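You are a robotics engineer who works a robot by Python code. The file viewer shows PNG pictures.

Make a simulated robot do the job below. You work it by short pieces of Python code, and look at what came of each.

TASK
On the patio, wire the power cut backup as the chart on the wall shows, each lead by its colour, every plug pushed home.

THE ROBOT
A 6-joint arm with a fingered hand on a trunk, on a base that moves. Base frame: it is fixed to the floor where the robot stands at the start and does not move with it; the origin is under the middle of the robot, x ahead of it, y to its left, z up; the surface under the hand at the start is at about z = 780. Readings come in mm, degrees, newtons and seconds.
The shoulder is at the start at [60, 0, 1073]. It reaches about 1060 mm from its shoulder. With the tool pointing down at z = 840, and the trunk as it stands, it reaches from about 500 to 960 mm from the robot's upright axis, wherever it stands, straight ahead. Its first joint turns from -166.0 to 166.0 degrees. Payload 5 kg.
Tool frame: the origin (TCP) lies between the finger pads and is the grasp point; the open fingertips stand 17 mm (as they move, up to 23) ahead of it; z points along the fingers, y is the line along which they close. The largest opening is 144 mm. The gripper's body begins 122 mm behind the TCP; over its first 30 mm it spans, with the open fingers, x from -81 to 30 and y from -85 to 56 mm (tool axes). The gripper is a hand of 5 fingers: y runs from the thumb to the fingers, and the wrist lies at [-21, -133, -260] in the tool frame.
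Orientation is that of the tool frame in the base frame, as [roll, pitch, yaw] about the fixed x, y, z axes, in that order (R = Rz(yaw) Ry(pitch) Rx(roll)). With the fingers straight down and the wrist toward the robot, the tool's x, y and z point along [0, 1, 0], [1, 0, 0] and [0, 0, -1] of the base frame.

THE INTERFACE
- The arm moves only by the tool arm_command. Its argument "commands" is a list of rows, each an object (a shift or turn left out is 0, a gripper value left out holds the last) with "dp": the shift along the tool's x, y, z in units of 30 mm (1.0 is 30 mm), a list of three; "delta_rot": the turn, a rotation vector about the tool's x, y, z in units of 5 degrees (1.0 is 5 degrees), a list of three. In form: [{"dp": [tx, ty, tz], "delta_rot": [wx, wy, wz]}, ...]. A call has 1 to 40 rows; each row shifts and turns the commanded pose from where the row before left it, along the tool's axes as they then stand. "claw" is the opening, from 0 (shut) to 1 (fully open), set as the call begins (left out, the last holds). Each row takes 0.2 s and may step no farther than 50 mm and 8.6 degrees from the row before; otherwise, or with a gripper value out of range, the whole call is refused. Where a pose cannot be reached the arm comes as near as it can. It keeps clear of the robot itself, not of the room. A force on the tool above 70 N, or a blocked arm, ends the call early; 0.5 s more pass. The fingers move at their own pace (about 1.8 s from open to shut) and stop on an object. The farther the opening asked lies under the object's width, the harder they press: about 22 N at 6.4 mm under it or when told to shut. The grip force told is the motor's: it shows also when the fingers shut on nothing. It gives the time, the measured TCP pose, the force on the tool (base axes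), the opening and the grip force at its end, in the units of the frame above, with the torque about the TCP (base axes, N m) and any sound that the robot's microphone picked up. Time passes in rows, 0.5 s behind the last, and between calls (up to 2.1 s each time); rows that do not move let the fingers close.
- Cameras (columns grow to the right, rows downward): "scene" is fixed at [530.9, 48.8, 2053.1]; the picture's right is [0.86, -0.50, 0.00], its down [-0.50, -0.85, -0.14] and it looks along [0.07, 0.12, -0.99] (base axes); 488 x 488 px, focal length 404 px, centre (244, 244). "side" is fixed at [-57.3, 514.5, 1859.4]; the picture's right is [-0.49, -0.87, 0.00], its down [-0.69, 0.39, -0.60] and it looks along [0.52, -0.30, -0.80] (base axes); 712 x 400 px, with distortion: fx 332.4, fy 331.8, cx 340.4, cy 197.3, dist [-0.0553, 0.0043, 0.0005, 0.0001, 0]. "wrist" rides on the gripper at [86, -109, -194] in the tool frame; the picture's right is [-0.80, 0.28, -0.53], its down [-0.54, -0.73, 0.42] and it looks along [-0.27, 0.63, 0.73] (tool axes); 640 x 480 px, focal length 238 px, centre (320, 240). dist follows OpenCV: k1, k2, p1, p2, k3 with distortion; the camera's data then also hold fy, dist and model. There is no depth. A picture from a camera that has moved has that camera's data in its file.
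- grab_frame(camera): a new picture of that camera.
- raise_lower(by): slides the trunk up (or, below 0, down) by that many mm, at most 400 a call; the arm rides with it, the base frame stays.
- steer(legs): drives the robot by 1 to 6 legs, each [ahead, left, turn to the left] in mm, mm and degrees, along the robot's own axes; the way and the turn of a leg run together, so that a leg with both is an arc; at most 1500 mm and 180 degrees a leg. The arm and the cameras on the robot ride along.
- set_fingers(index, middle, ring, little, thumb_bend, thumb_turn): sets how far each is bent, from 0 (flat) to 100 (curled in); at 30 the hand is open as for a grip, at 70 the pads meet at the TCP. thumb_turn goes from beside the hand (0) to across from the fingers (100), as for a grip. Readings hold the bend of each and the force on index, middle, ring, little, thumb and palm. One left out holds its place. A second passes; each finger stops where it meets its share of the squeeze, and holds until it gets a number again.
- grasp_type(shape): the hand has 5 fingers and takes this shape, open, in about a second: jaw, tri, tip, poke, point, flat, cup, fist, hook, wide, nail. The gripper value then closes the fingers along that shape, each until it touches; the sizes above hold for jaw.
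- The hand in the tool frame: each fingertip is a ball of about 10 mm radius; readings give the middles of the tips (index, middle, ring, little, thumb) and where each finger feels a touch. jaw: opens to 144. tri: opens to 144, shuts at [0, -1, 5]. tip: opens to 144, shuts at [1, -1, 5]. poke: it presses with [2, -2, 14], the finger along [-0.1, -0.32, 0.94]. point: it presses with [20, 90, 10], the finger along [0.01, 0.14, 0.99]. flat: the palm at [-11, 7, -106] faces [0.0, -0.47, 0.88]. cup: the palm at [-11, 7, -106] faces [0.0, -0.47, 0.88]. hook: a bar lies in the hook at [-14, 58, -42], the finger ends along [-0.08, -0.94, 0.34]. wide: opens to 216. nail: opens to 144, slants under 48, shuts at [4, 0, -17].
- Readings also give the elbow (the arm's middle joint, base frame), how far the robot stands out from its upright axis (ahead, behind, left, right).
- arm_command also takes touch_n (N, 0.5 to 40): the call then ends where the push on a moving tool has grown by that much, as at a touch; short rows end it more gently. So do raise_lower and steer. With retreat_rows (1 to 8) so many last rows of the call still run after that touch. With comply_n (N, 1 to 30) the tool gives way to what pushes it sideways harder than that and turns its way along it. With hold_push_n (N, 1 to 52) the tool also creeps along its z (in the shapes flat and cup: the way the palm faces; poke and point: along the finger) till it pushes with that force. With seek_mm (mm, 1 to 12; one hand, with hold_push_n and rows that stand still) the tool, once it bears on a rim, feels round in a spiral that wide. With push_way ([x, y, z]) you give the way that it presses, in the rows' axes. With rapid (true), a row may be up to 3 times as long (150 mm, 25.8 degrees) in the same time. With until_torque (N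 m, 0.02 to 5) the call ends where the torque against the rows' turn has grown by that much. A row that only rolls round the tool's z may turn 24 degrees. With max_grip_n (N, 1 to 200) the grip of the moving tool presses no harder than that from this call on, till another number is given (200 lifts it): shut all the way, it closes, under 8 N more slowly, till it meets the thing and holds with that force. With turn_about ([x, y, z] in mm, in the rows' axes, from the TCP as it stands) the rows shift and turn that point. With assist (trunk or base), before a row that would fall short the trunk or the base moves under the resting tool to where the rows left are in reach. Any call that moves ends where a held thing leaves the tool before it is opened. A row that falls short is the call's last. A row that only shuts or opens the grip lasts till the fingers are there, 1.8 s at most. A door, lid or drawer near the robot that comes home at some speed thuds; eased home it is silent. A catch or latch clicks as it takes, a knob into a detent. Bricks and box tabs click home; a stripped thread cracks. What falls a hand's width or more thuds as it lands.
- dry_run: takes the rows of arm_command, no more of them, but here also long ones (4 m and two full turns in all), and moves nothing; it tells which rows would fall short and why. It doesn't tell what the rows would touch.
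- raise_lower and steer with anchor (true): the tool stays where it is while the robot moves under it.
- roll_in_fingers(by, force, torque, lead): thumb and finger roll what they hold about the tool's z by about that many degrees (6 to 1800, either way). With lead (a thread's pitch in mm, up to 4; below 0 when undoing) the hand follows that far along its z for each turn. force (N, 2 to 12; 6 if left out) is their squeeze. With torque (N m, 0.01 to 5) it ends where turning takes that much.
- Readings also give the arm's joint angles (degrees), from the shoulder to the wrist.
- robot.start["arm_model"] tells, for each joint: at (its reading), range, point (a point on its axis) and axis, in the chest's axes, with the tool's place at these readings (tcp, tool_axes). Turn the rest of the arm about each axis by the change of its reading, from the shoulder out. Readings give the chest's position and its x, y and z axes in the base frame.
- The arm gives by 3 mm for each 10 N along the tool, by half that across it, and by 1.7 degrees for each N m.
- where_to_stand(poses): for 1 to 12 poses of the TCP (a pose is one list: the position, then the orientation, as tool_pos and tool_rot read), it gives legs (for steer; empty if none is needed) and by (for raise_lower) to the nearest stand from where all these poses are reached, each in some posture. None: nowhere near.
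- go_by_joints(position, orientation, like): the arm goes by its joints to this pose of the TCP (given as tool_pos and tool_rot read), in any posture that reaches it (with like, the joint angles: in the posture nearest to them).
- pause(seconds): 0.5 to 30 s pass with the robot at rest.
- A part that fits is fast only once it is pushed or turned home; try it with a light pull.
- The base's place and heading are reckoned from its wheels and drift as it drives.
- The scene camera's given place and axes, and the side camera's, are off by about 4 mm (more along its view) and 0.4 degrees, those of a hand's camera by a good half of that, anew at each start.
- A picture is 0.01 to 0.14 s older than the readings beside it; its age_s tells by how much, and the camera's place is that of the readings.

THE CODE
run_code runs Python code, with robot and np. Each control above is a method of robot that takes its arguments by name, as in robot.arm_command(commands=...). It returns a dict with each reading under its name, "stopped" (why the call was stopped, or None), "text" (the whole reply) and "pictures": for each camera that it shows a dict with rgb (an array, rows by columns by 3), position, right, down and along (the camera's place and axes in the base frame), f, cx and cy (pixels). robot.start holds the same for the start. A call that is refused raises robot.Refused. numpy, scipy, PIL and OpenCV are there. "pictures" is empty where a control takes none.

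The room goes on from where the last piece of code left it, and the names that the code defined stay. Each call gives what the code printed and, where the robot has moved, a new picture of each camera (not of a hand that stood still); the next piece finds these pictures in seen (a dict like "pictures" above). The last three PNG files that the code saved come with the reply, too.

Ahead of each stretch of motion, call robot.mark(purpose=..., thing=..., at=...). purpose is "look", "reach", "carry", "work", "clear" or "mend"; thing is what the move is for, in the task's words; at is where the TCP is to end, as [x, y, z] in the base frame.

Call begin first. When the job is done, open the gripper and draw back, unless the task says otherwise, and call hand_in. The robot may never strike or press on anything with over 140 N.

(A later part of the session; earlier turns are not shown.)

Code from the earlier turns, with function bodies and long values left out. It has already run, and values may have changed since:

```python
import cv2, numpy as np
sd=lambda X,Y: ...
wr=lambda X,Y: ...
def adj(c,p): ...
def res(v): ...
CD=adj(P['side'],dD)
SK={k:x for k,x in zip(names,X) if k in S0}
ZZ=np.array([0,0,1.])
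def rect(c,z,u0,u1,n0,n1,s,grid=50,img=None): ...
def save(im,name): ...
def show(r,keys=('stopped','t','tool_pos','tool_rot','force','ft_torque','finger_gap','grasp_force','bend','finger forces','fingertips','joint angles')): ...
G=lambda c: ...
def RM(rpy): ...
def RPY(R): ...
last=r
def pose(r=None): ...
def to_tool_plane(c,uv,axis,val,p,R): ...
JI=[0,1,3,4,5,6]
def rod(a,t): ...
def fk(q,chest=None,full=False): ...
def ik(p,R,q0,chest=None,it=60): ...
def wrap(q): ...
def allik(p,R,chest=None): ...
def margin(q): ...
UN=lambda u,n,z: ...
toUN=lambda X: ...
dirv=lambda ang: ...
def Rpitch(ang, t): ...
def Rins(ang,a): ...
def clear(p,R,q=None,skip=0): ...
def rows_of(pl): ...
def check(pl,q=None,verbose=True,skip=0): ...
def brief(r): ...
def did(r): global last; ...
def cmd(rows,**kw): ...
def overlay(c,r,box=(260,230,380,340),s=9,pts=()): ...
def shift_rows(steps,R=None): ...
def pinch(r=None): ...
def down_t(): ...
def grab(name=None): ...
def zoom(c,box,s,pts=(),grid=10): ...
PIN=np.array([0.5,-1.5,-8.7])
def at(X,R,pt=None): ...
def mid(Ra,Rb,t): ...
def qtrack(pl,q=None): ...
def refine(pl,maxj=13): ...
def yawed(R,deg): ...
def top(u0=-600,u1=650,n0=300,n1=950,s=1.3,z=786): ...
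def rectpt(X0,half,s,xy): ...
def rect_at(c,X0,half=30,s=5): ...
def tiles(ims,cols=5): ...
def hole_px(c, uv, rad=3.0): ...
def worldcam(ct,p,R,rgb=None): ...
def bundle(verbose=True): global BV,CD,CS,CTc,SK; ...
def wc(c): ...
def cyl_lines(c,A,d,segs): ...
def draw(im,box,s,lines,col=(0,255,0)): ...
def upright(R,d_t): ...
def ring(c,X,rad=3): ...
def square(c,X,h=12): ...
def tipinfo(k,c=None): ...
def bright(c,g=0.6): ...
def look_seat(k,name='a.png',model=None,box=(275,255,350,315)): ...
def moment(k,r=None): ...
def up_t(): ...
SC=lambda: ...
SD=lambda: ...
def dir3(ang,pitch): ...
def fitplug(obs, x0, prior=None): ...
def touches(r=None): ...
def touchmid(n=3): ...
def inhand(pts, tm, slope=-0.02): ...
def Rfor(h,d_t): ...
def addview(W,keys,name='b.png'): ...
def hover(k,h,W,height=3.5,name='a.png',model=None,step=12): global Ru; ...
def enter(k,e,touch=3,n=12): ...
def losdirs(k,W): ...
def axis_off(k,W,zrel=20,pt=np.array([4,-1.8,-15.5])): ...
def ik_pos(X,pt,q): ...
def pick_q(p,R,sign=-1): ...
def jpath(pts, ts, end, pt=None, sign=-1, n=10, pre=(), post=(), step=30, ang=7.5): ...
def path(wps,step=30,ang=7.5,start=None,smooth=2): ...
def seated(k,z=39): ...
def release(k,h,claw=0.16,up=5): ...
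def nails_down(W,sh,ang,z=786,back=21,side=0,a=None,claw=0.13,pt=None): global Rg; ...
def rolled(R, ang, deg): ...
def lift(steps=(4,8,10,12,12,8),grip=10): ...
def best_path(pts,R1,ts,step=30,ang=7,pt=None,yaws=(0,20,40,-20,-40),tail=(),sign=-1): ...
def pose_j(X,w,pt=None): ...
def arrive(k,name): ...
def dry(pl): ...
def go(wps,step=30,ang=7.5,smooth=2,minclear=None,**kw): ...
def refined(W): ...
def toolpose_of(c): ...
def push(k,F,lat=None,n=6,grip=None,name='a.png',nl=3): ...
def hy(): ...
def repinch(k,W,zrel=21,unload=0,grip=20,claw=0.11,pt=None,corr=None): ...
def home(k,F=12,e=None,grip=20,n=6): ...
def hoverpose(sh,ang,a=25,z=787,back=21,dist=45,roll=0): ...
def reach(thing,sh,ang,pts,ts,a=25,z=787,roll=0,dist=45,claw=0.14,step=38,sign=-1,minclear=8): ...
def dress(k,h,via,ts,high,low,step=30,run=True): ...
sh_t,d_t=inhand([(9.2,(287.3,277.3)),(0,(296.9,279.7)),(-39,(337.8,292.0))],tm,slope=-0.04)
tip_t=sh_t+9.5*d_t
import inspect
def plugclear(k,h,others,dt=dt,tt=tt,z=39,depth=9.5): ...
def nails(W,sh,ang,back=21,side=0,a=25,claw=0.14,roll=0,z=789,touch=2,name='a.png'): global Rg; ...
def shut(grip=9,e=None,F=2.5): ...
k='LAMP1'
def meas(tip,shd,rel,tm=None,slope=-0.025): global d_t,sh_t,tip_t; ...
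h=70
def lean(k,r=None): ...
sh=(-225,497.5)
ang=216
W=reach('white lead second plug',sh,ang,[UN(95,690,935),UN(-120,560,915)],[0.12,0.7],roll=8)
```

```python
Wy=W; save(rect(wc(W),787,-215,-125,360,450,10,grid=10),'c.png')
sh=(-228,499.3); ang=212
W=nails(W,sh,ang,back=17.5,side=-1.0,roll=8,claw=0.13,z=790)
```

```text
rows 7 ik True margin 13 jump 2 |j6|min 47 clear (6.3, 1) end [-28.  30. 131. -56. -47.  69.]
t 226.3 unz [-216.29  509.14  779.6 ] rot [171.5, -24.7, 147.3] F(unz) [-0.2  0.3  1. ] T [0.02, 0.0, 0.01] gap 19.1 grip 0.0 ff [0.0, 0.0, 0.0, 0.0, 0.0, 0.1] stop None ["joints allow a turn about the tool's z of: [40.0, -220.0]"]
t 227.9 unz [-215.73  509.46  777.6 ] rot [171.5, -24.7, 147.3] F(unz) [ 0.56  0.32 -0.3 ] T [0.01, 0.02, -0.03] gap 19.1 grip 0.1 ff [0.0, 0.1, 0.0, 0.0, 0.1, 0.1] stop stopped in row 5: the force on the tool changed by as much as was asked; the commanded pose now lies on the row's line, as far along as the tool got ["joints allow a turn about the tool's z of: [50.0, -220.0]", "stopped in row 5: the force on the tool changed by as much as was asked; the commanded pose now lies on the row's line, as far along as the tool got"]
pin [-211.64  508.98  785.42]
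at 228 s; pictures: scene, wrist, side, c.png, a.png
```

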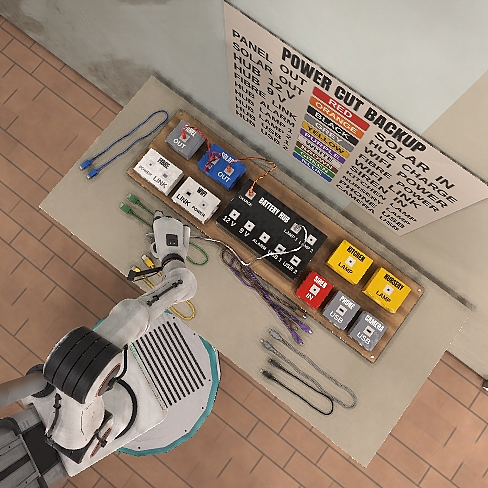

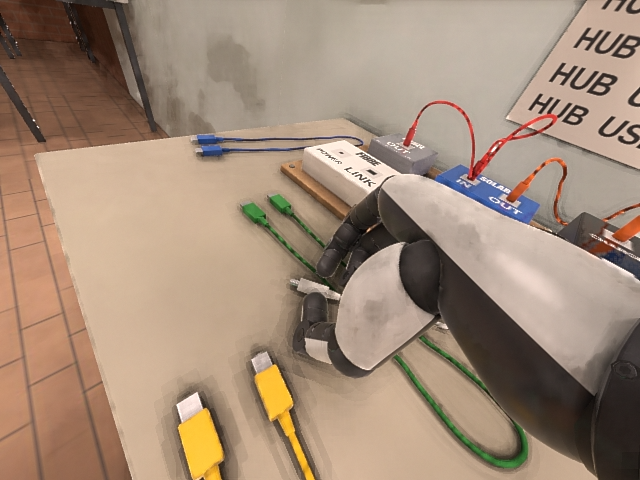

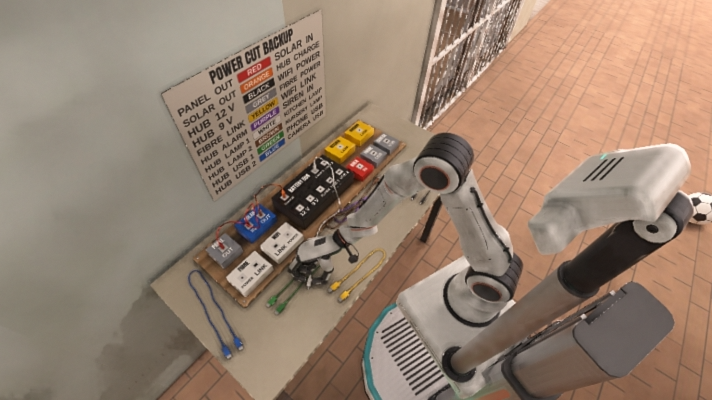

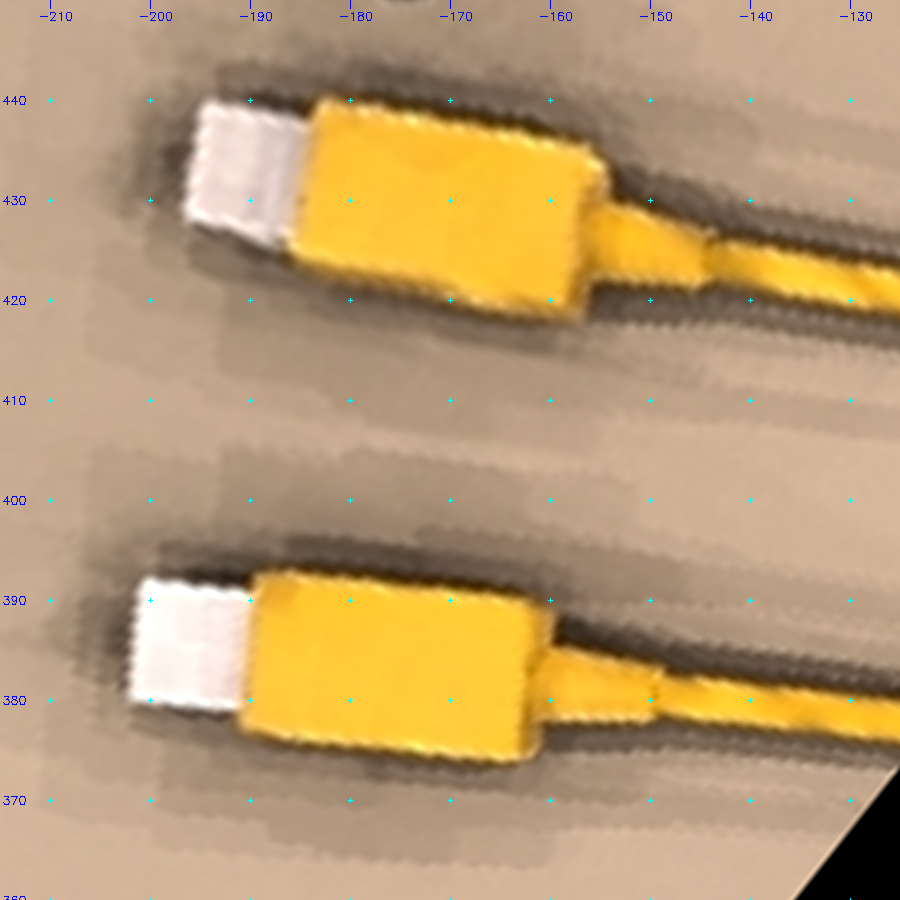

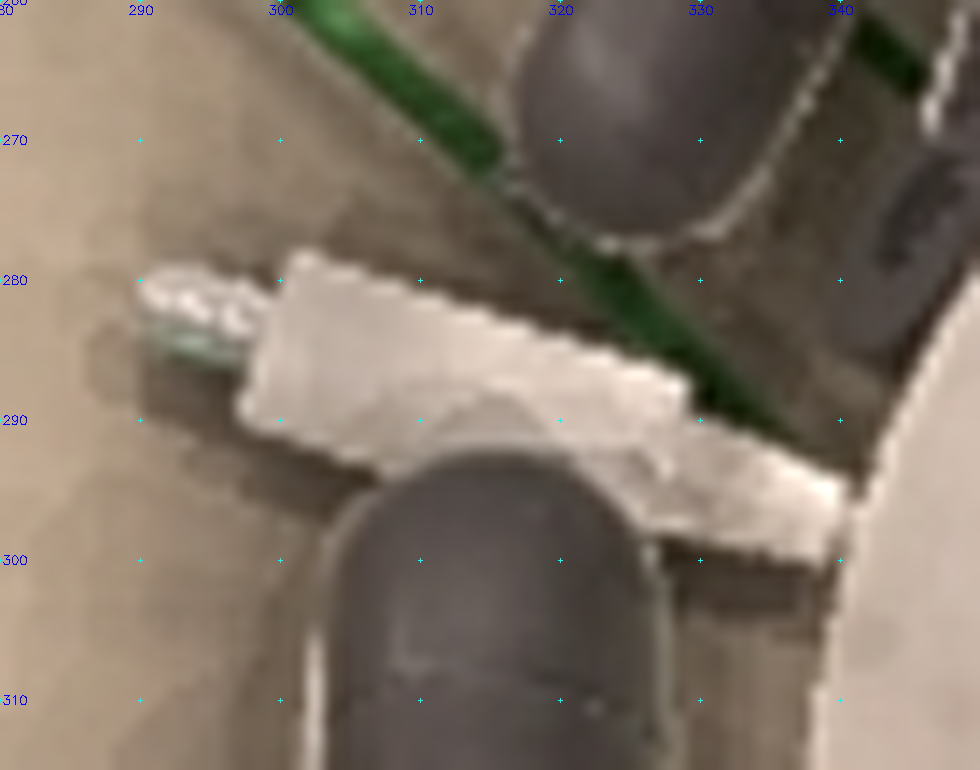

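```python
yh=dirv(ang-90)
W=shut(9,-1.8*yh+1.0*dirv(ang))
```

```text
t 229.4 unz [-215.71  508.16  777.4 ] rot [171.5, -24.7, 147.3] F(unz) [-0.48  0.41  1.3 ] T [-0.06, -0.01, 0.02] gap 3.9 grip 8.9 ff [6.8, 0.0, 0.0, 0.1, 6.8, 0.0] stop None ['mean force: [0.09, 0.14, 0.52]', 'touch: [[-0.3, 3.8, -7.4], -, -, -, [0.2, -6.6, -8.7]]', "joints allow a turn about the tool's z of: [50.0, -220.0]"]
pin [-211.62  507.68  785.22]
at 230 s; pictures: scene, wrist, side, b.png
```

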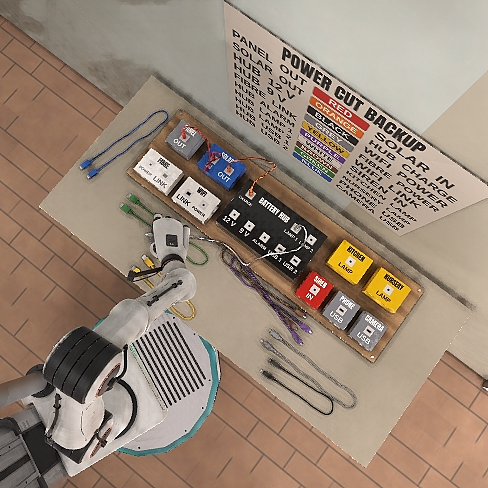

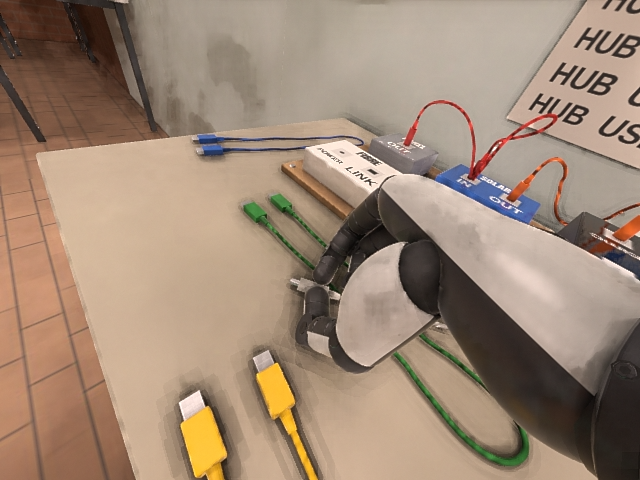

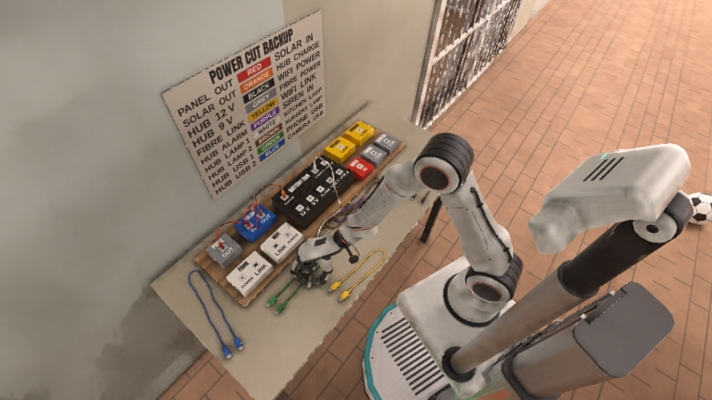

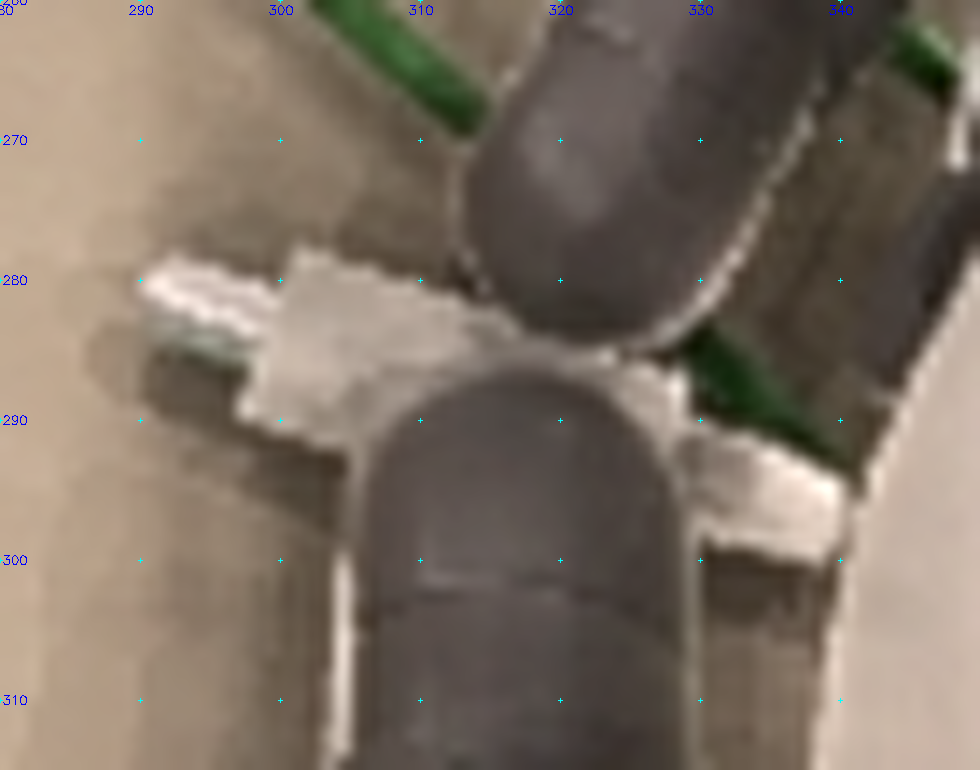

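```python
k='KITCHEN'; robot.mark(purpose='carry',thing='white plug to KITCHEN LAMP',at=(SK[k]+25*ZZ).round().tolist())
W=lift(grip=11)
```

```text
t 231.1 unz [-215.17  507.62  830.9 ] rot [171.5, -24.6, 147.1] F(unz) [-0.11 -0.28 -0.4 ] T [0.02, 0.0, -0.01] gap 3.8 grip 10.9 ff [8.6, 0.0, 0.0, 0.0, 8.7, 0.1] stop None ['touch: [[1.1, 3.6, -7.8], -, -, -, [2.1, -6.7, -8.5]]', "joints allow a turn about the tool's z of: [40.0, -220.0]"]
at 231 s; pictures: scene, wrist, side, a.png
```

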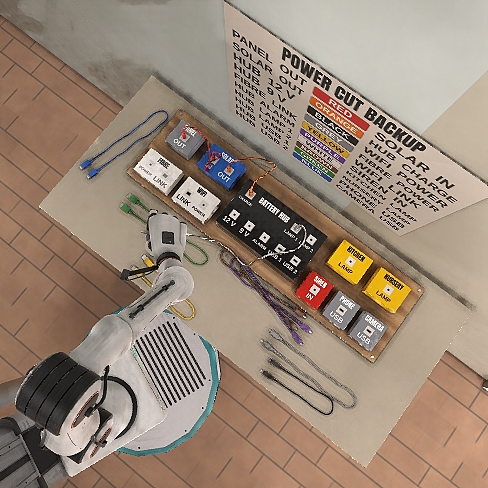

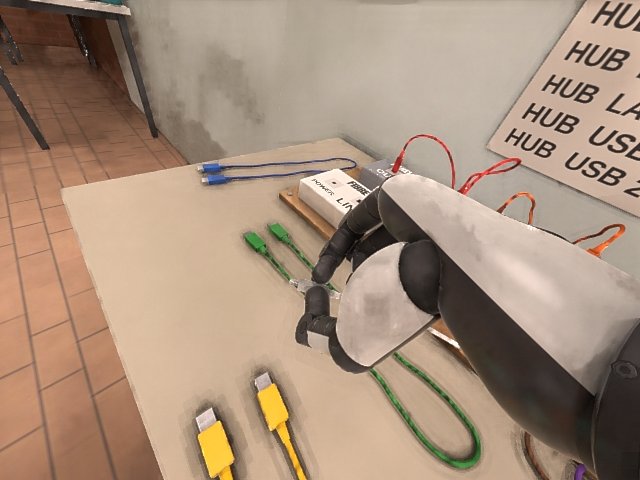

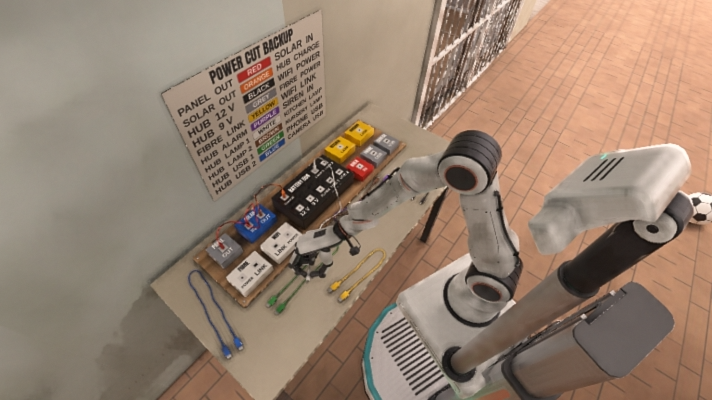

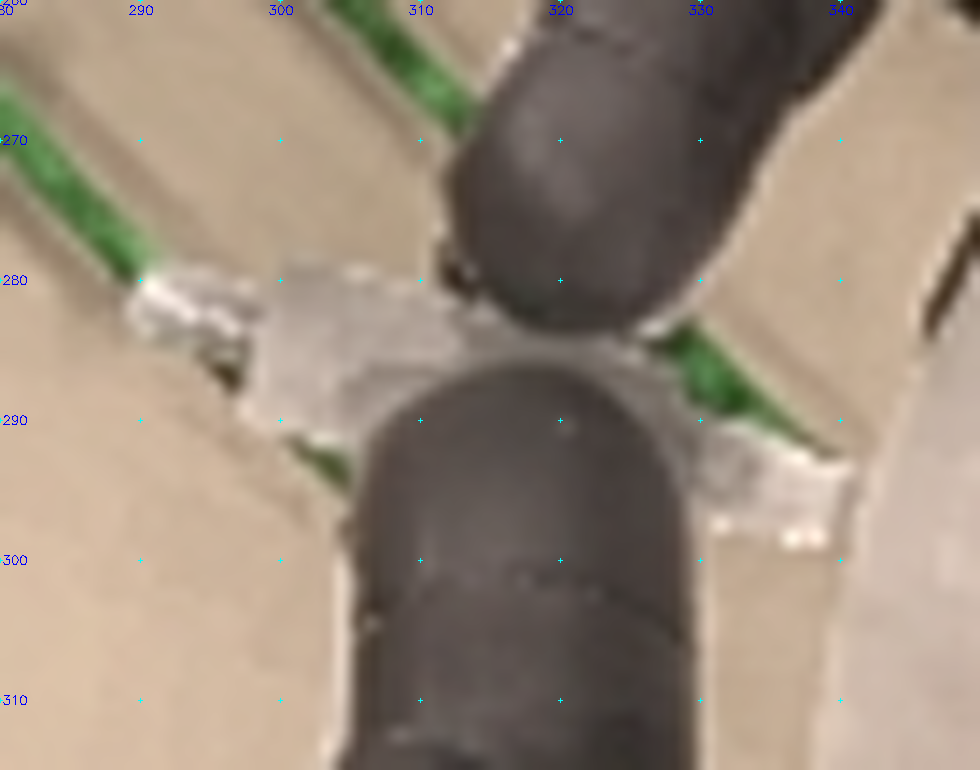

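```python
meas((289.4,281.5),(299,284.4),(339.7,296),touchmid(2))
h=68; Ri=Rfor(h,d_t); end=at(SK[k]+42*ZZ,Ri,tip_t)
def show(wps,step=30,ang=7,every=2):
    pl=refine(path(wps,step,ang)); qs,ok=qtrack(pl)
    for (p,R),q in list(zip(pl,qs))[::every]:
        d=toUN(R@d_t); z=toUN(R[:,2]); print(toUN(p+R@PIN).round(),'plug',d.round(2),'fingers',round(np.degrees(np.arctan2(z[1],z[0]))),round(np.degrees(np.arcsin(z[2]))),q[JI].round(),clear(p,R,q))
    check(pl)
wps=jpath([UN(-130,560,980),UN(0,700,1200),UN(100,840,1310),UN(170,872,1130)],[0.2,0.55,0.8,0.92],at(UN(290,862,975),Ri),post=[end])
show(wps)
```

```text
in hand [17.76 -2.31 -0.55 26.91 -0.04] grip at -18.6 res [ 1.45  0.48  0.53 -0.08 -1.96 -0.3   0.23  0.95 -0.56]
[-211.  507.  839.] plug [-0.83 -0.56 -0.04] fingers -164 -64 [-28.  21. 132. -65. -45.  79.] (40.1, 12)
[-196.  517.  865.] plug [-0.83 -0.56 -0.1 ] fingers -174 -66 [-26.  17. 134. -65. -45.  75.] (58.6, 11)
[-168.  535.  914.] plug [-0.81 -0.54 -0.22] fingers 165 -68 [-23.  10. 135. -65. -45.  70.] (107.2, 11)
[-140.  554.  962.] plug [-0.79 -0.5  -0.35] fingers 143 -66 [-20.   3. 136. -66. -46.  65.] (140.5, 10)
[-113.  578. 1008.] plug [-0.76 -0.44 -0.48] fingers 125 -63 [-17.  -1. 135. -66. -46.  60.] (166.3, 1)
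[ -87.  606. 1053.] plug [-0.71 -0.37 -0.59] fingers 111 -57 [-15.  -3. 132. -67. -47.  55.] (193.4, 1)
[ -61.  635. 1097.] plug [-0.65 -0.29 -0.7 ] fingers 102 -51 [-13.  -4. 128. -67. -48.  50.] (225.7, 5)
[ -34.  663. 1142.] plug [-0.58 -0.2  -0.79] fingers 95 -45 [-11.  -4. 123. -67. -48.  44.] (226.1, 11)
[  -8.  691. 1186.] plug [-0.5  -0.1  -0.86] fingers 90 -38 [ -9.  -3. 118. -68. -49.  39.] (205.2, 11)
[  20.  728. 1222.] plug [-0.41 -0.01 -0.91] fingers 86 -32 [ -8.   1. 110. -68. -49.  34.] (175.5, 11)
[  49.  768. 1254.] plug [-0.31  0.08 -0.95] fingers 83 -26 [ -6.   6. 102. -69. -50.  28.] (141.1, 11)
[  76.  806. 1284.] plug [-0.21  0.17 -0.96] fingers 81 -19 [ -5.  11.  94. -69. -50.  23.] (108.7, 11)
[ 103.  840. 1296.] plug [-0.12  0.24 -0.96] fingers 79 -15 [ -4.  16.  86. -70. -51.  19.] (78.7, 11)
[ 125.  851. 1246.] plug [-0.09  0.2  -0.98] fingers 78 -17 [ -3.  20.  86. -70. -51.  16.] (64.7, 11)
[ 146.  861. 1191.] plug [-0.06  0.16 -0.99] fingers 77 -19 [ -1.  24.  86. -70. -51.  13.] (52.2, 11)
[ 169.  870. 1137.] plug [-0.04  0.12 -0.99] fingers 76 -21 [ -0.  29.  85. -70. -52.  11.] (41.0, 11)
[ 202.  869. 1089.] plug [-0.02  0.08 -1.  ] fingers 74 -23 [  2.  33.  84. -70. -52.   9.] (38.4, 11)
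[ 238.  866. 1042.] plug [-0.01  0.04 -1.  ] fingers 72 -25 [  5.  37.  83. -71. -52.   7.] (38.4, 11)
[275. 863. 995.] plug [-0.    0.01 -1.  ] fingers 70 -26 [  7.  42.  80. -71. -52.   5.] (38.8, 11)
[303. 843. 949.] plug [ 0. -0. -1.] fingers 69 -27 [ 10.  45.  82. -68. -55.   0.] (57.9, 11)
[323. 814. 909.] plug [-0. -0. -1.] fingers 69 -27 [ 13.  47.  85. -65. -58.  -5.] (60.6, 3)
rows 41 ik True margin 11 jump 5 |j6|min 45 clear (38.3, 11) end [ 13.  48.  85. -64. -59.  -6.]
at 231 s; pictures: none, as the robot has not moved
```

```python
go(wps,step=33,ang=7,minclear=8); W=arrive(k,k)
```

```text
rows 38 ik True margin 11 jump 5 |j6|min 45 clear (38.3, 11) end [ 13.  48.  85. -64. -59.  -6.]
t 239.7 unz [327.31 818.38 899.6 ] rot [175.0, 63.3, 175.3] F(unz) [ 0.09 -0.04  0.3 ] T [0.01, -0.01, -0.03] gap 3.1 grip 10.7 ff [9.3, 0.0, 0.1, 0.0, 9.0, 0.0] stop None ['touch: [[1.9, 3.8, -8.6], -, -, -, [1.5, -7.3, -8.1]]', "joints allow a turn about the tool's z of: [240.0, -80.0]"]
at 240 s; pictures: scene, wrist, side, b.png, a.png, c.png
```

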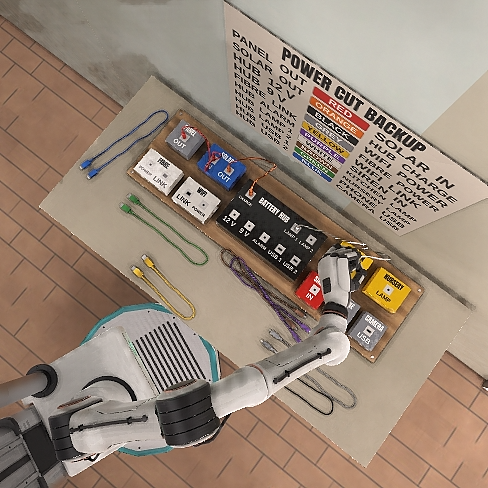

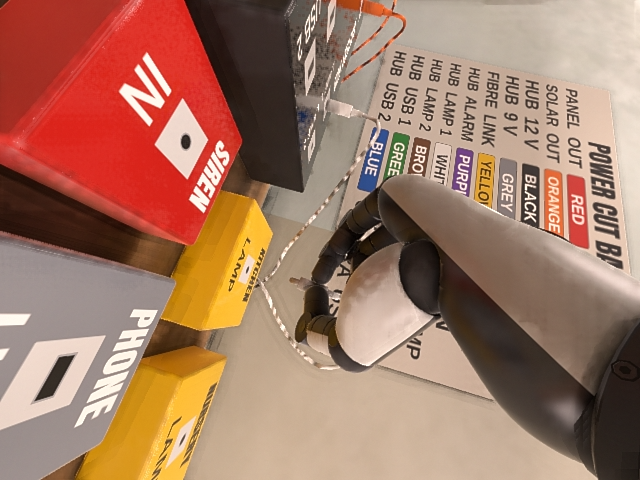

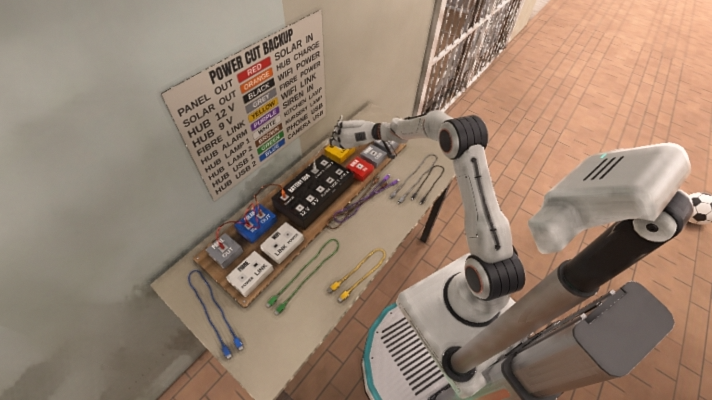

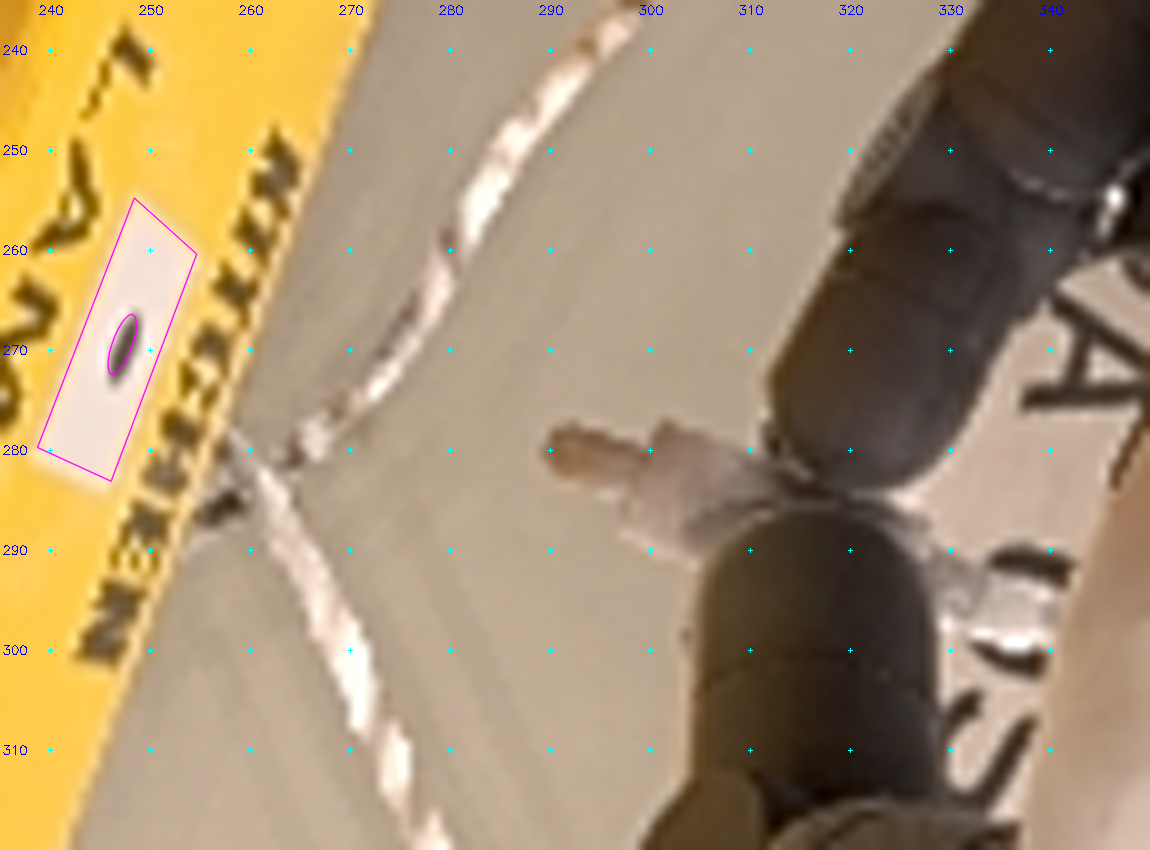

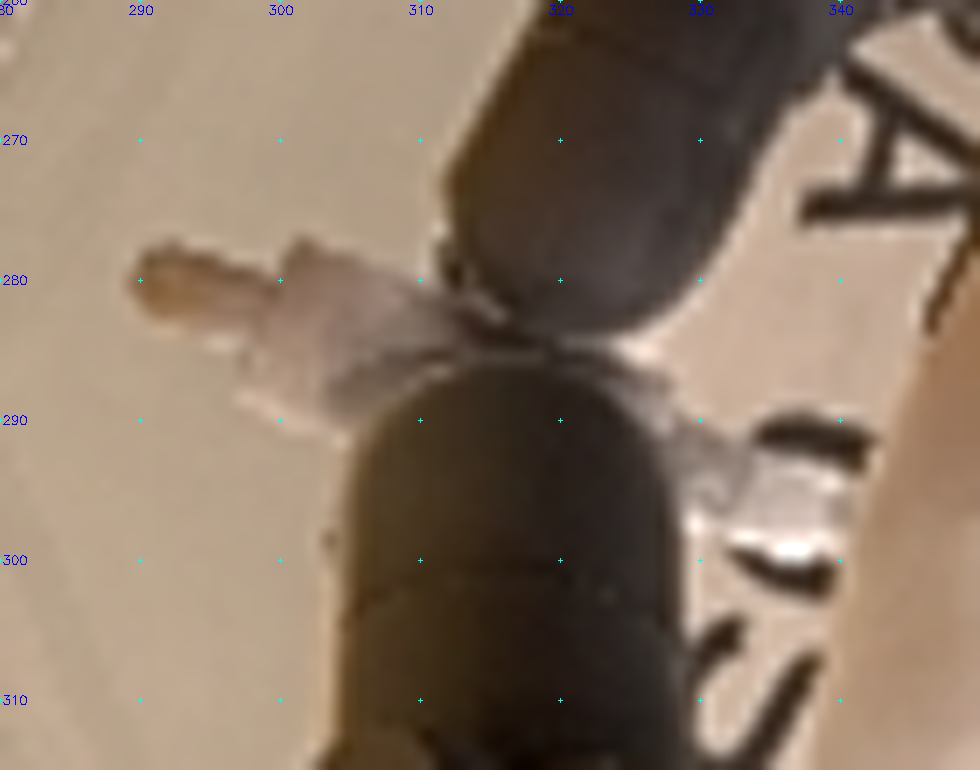

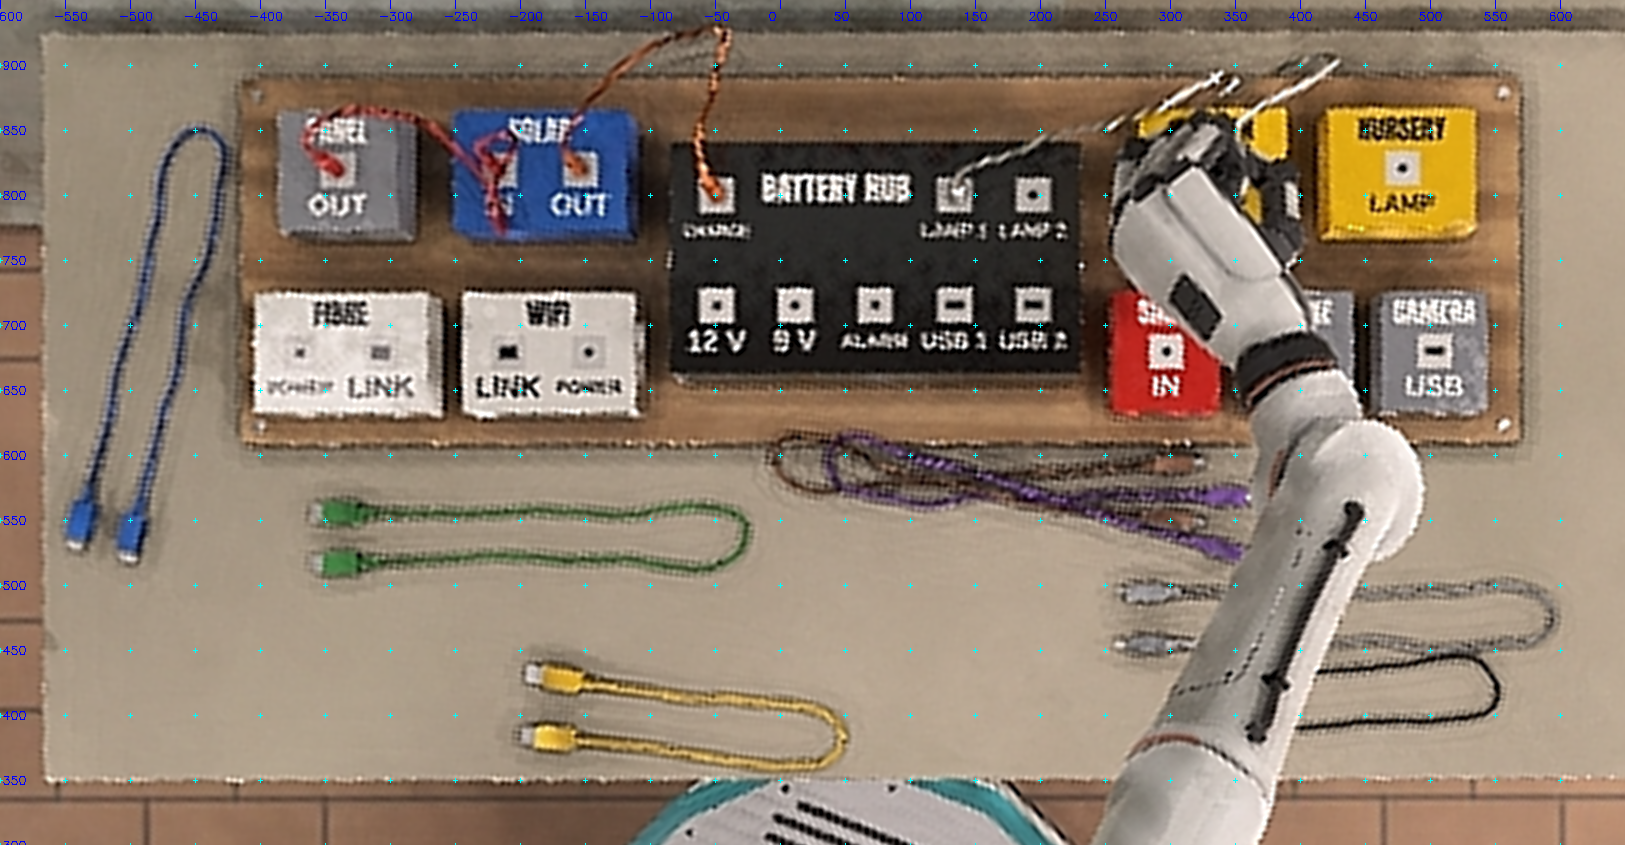

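```python
meas((289.4,279.8),(299.1,282.9),(339.3,296),touchmid(2))
ob=addview(W,['KITCHEN','SIREN','NURSERY']); bundle(False); refined(W)
Wh=hover(k,h,W)
```

```text
in hand [18.85 -1.97 -2.14 24.09 -0.03] grip at -18.2 res [ 1.4   0.5   0.21  0.29 -1.76 -0.26 -0.35  1.44 -0.08]
KITCHEN [0.31 0.58] 11 True
SIREN [-0.85  0.3 ] 115 True
NURSERY [0.02 1.03] 21 True
cost 24.7 n 296 hand [-0.3   1.79 -0.13  0.14 -0.04  0.06] +- [0.37 0.43 0.42 0.07 0.06 0.06] th 0.07
pose fix [-0.16  0.04 -0.03] [0. 0. 0.]
rows 6 ik True margin 61 jump 2 |j6|min 59 clear (20.8, 1) end [ 13.  52.  86. -58. -61. -14.]
t 241.3 unz [327.51 818.62 861.2 ] rot [175.6, 65.4, 175.6] F(unz) [-0.13  0.48 -0.4 ] T [0.01, -0.03, -0.01] gap 3.1 grip 11.2 ff [9.2, 0.0, 0.0, 0.0, 9.1, 0.0] stop None ['touch: [[2.2, 4.8, -8.1], -, -, -, [1.4, -6.9, -7.5]]', "joints allow a turn about the tool's z of: [250.0, -80.0]"]
tip-hole [-0.6  -0.5   2.22] [-0.01 -0.01 -1.  ]
at 241 s; pictures: scene, wrist, side, b.png, a.png
```

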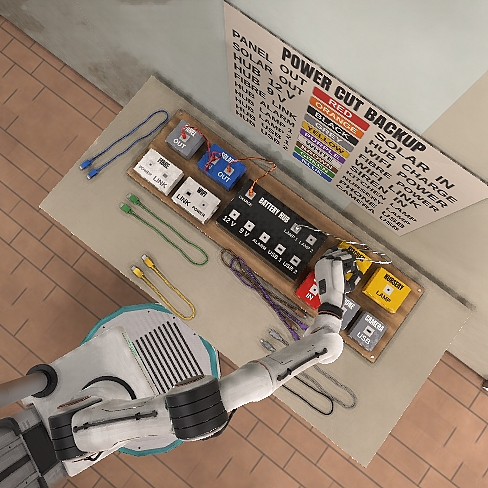

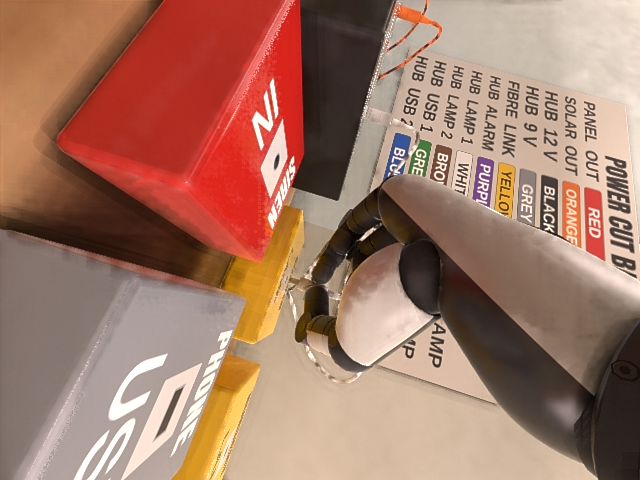

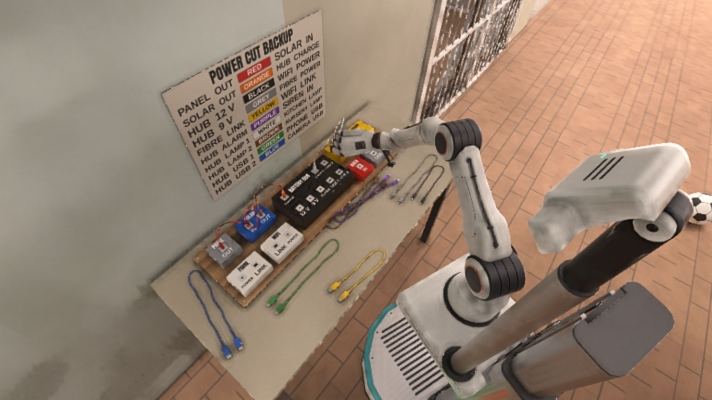

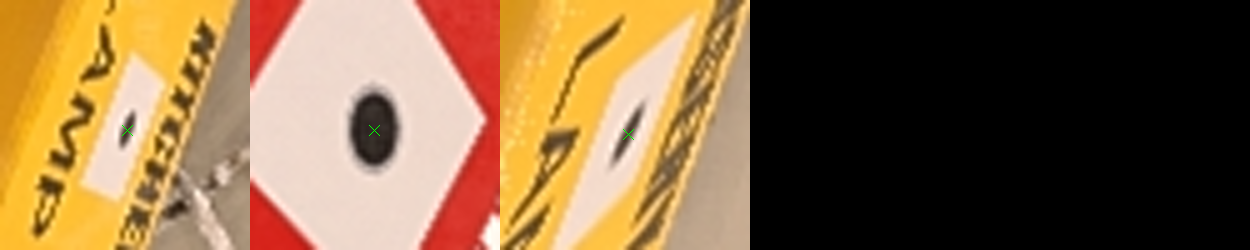

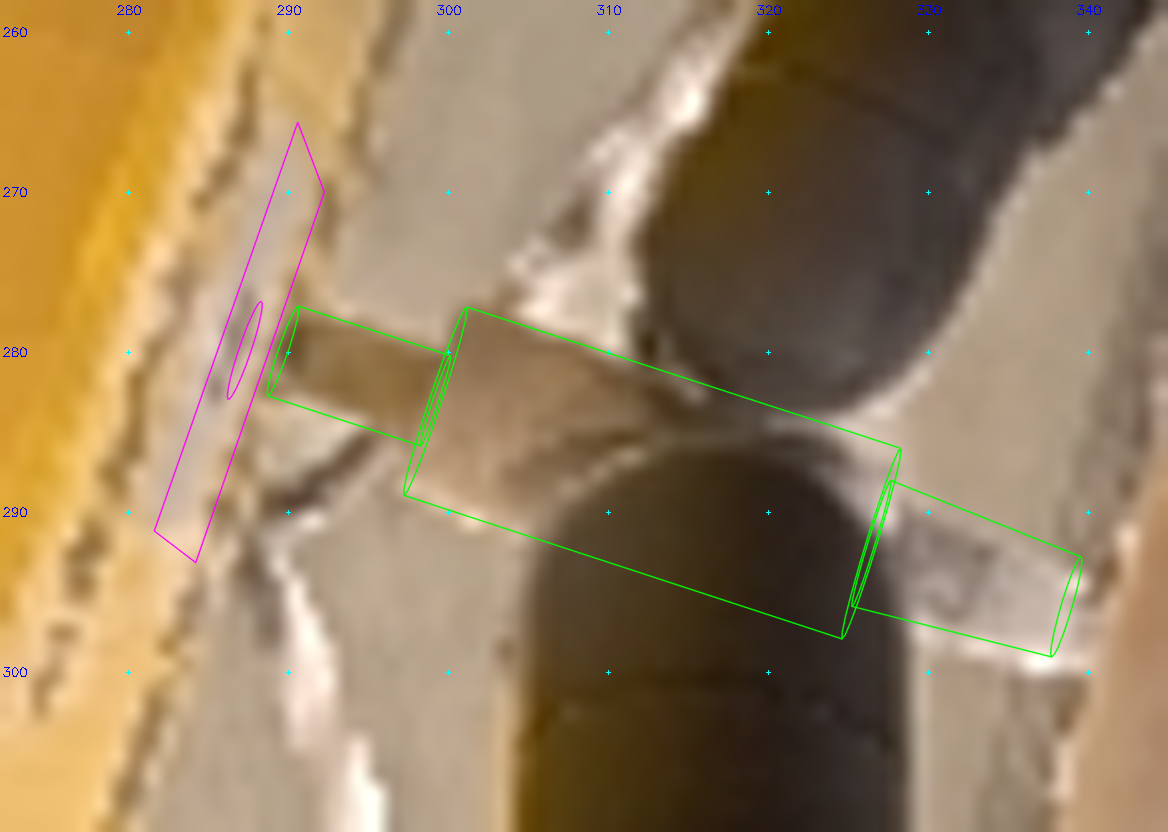

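```python
los,lf=losdirs(k,Wh); hd,y=hy(); W,t=enter(k,UN(0.5,0.4,0)); W=look_seat(k); print(lean(k))
```

```text
t 243.2 unz [329.72 817.95 856.3 ] rot [175.6, 65.3, 175.6] F(unz) [ 0.11  0.28 -0.5 ] T [-0.01, -0.02, -0.01] gap 3.1 grip 11.2 ff [9.5, 0.0, 0.1, 0.1, 9.3, 0.1] stop stopped in row 7: the force on the tool changed by as much as was asked; the commanded pose now lies on the row's line, as far along as the tool got ['touch: [[2.6, 4.1, -7.4], -, -, -, [2.2, -6.8, -8.2]]', "joints allow a turn about the tool's z of: [250.0, -80.0]", "stopped in row 7: the force on the tool changed by as much as was asked; the commanded pose now lies on the row's line, as far along as the tool got"]
tip [ 0.28 -0.39 -1.91]
[ 1.18  0.98 25.08]
at 243 s; pictures: scene, wrist, side, a.png
```

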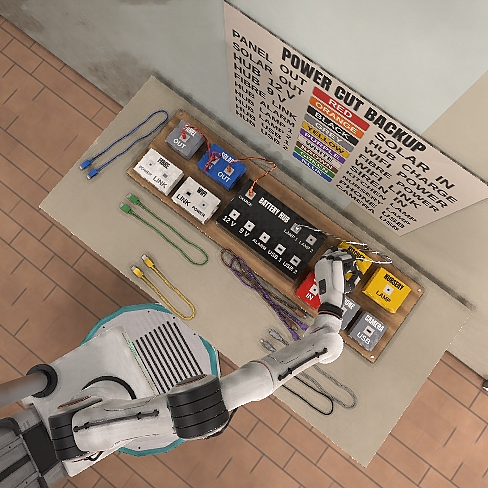

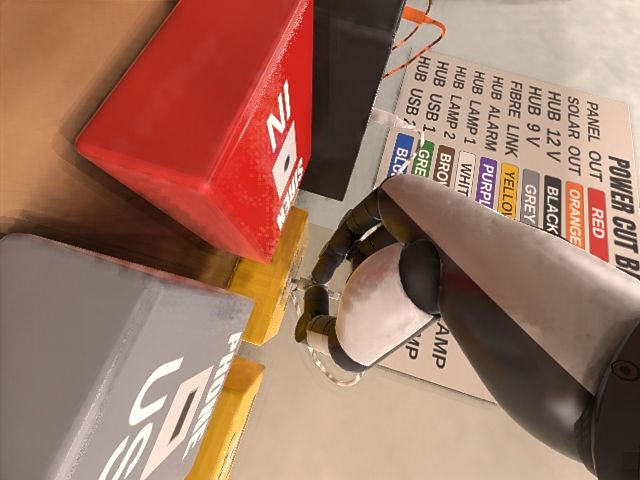

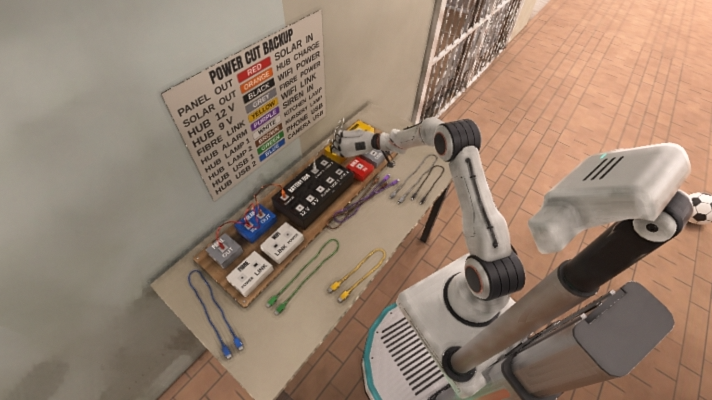

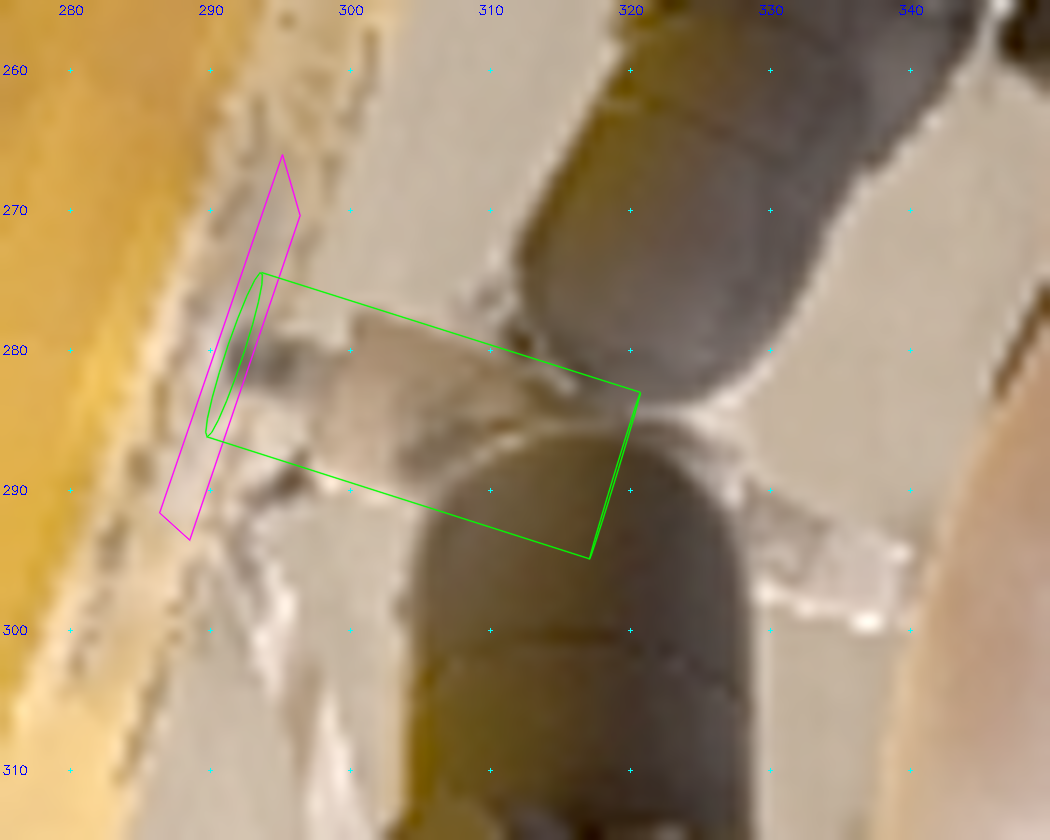

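```python
def lean2(k,W,n=2):
    p,R=toolpose_of(W); return toUN(p+R@touchmid(n)-SK[k])
def seat(k,W,Fs=(7,11,14),grip=18,F0=0,n=5,gain=0.8,name='a.png'):
    hd,y=hy(); snap=False
    for F in Fs:
        L=lean2(k,W); lat=-gain*UN(L[0],L[1],0)-(F-F0)*(0.07*y+0.04*hd); print('lean',L,'lat',toUN(lat))
        W=push(k,F,lat,n=n,grip=grip,nl=2,name=name); F0=F
        if 'heard' in last['text']: snap=True; break
    print('lean',lean2(k,W),'snap',snap); return W
W=seat(k,W,(7,12))
```

```text
lean [ 0.84  1.5  25.18] lat [-0.33 -1.64 -0.  ]
t 244.6 unz [329.41 818.51 854.3 ] rot [176.1, 65.8, 176.2] F(unz) [ 0.58 -0.44  5.7 ] T [0.0, 0.06, -0.03] gap 2.5 grip 18.1 ff [16.1, 0.0, 0.0, 0.1, 15.8, 0.1] stop None ['mean force: [0.17, -0.38, 5.19]', 'touch: [[-0.2, 4.0, -8.1], -, -, -, [0.9, -6.9, -7.5]]', "joints allow a turn about the tool's z of: [250.0, -80.0]"]
tip [ 0.81 -0.56 -4.93] F along h,y [-0.2 -0.7] mean [ 0.17 -0.38] 
lean [ 1.51  1.35 22.84] lat [-0.96 -1.4  -0.  ]
t 245.8 unz [327.01 817.63 850.8 ] rot [176.0, 65.9, 176.2] F(unz) [-0.3 -0.2 10.4] T [0.01, 0.07, -0.03] gap 2.3 grip 18.5 ff [19.5, 0.0, 0.0, 0.0, 15.5, 0.0] stop None ['mean force: [0.28, 0.51, 9.52]', 'touch: [[0.6, 4.6, -8.9], -, -, -, [-0.7, -5.6, -8.6]]', "joints allow a turn about the tool's z of: [250.0, -80.0]"]
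tip [-1.28 -1.63 -8.2 ] F along h,y [-0.3  0.2] mean [0.28 0.51] 
lean [-0.9   0.42 20.9 ] snap False
at 246 s; pictures: scene, wrist, side, a.png
```

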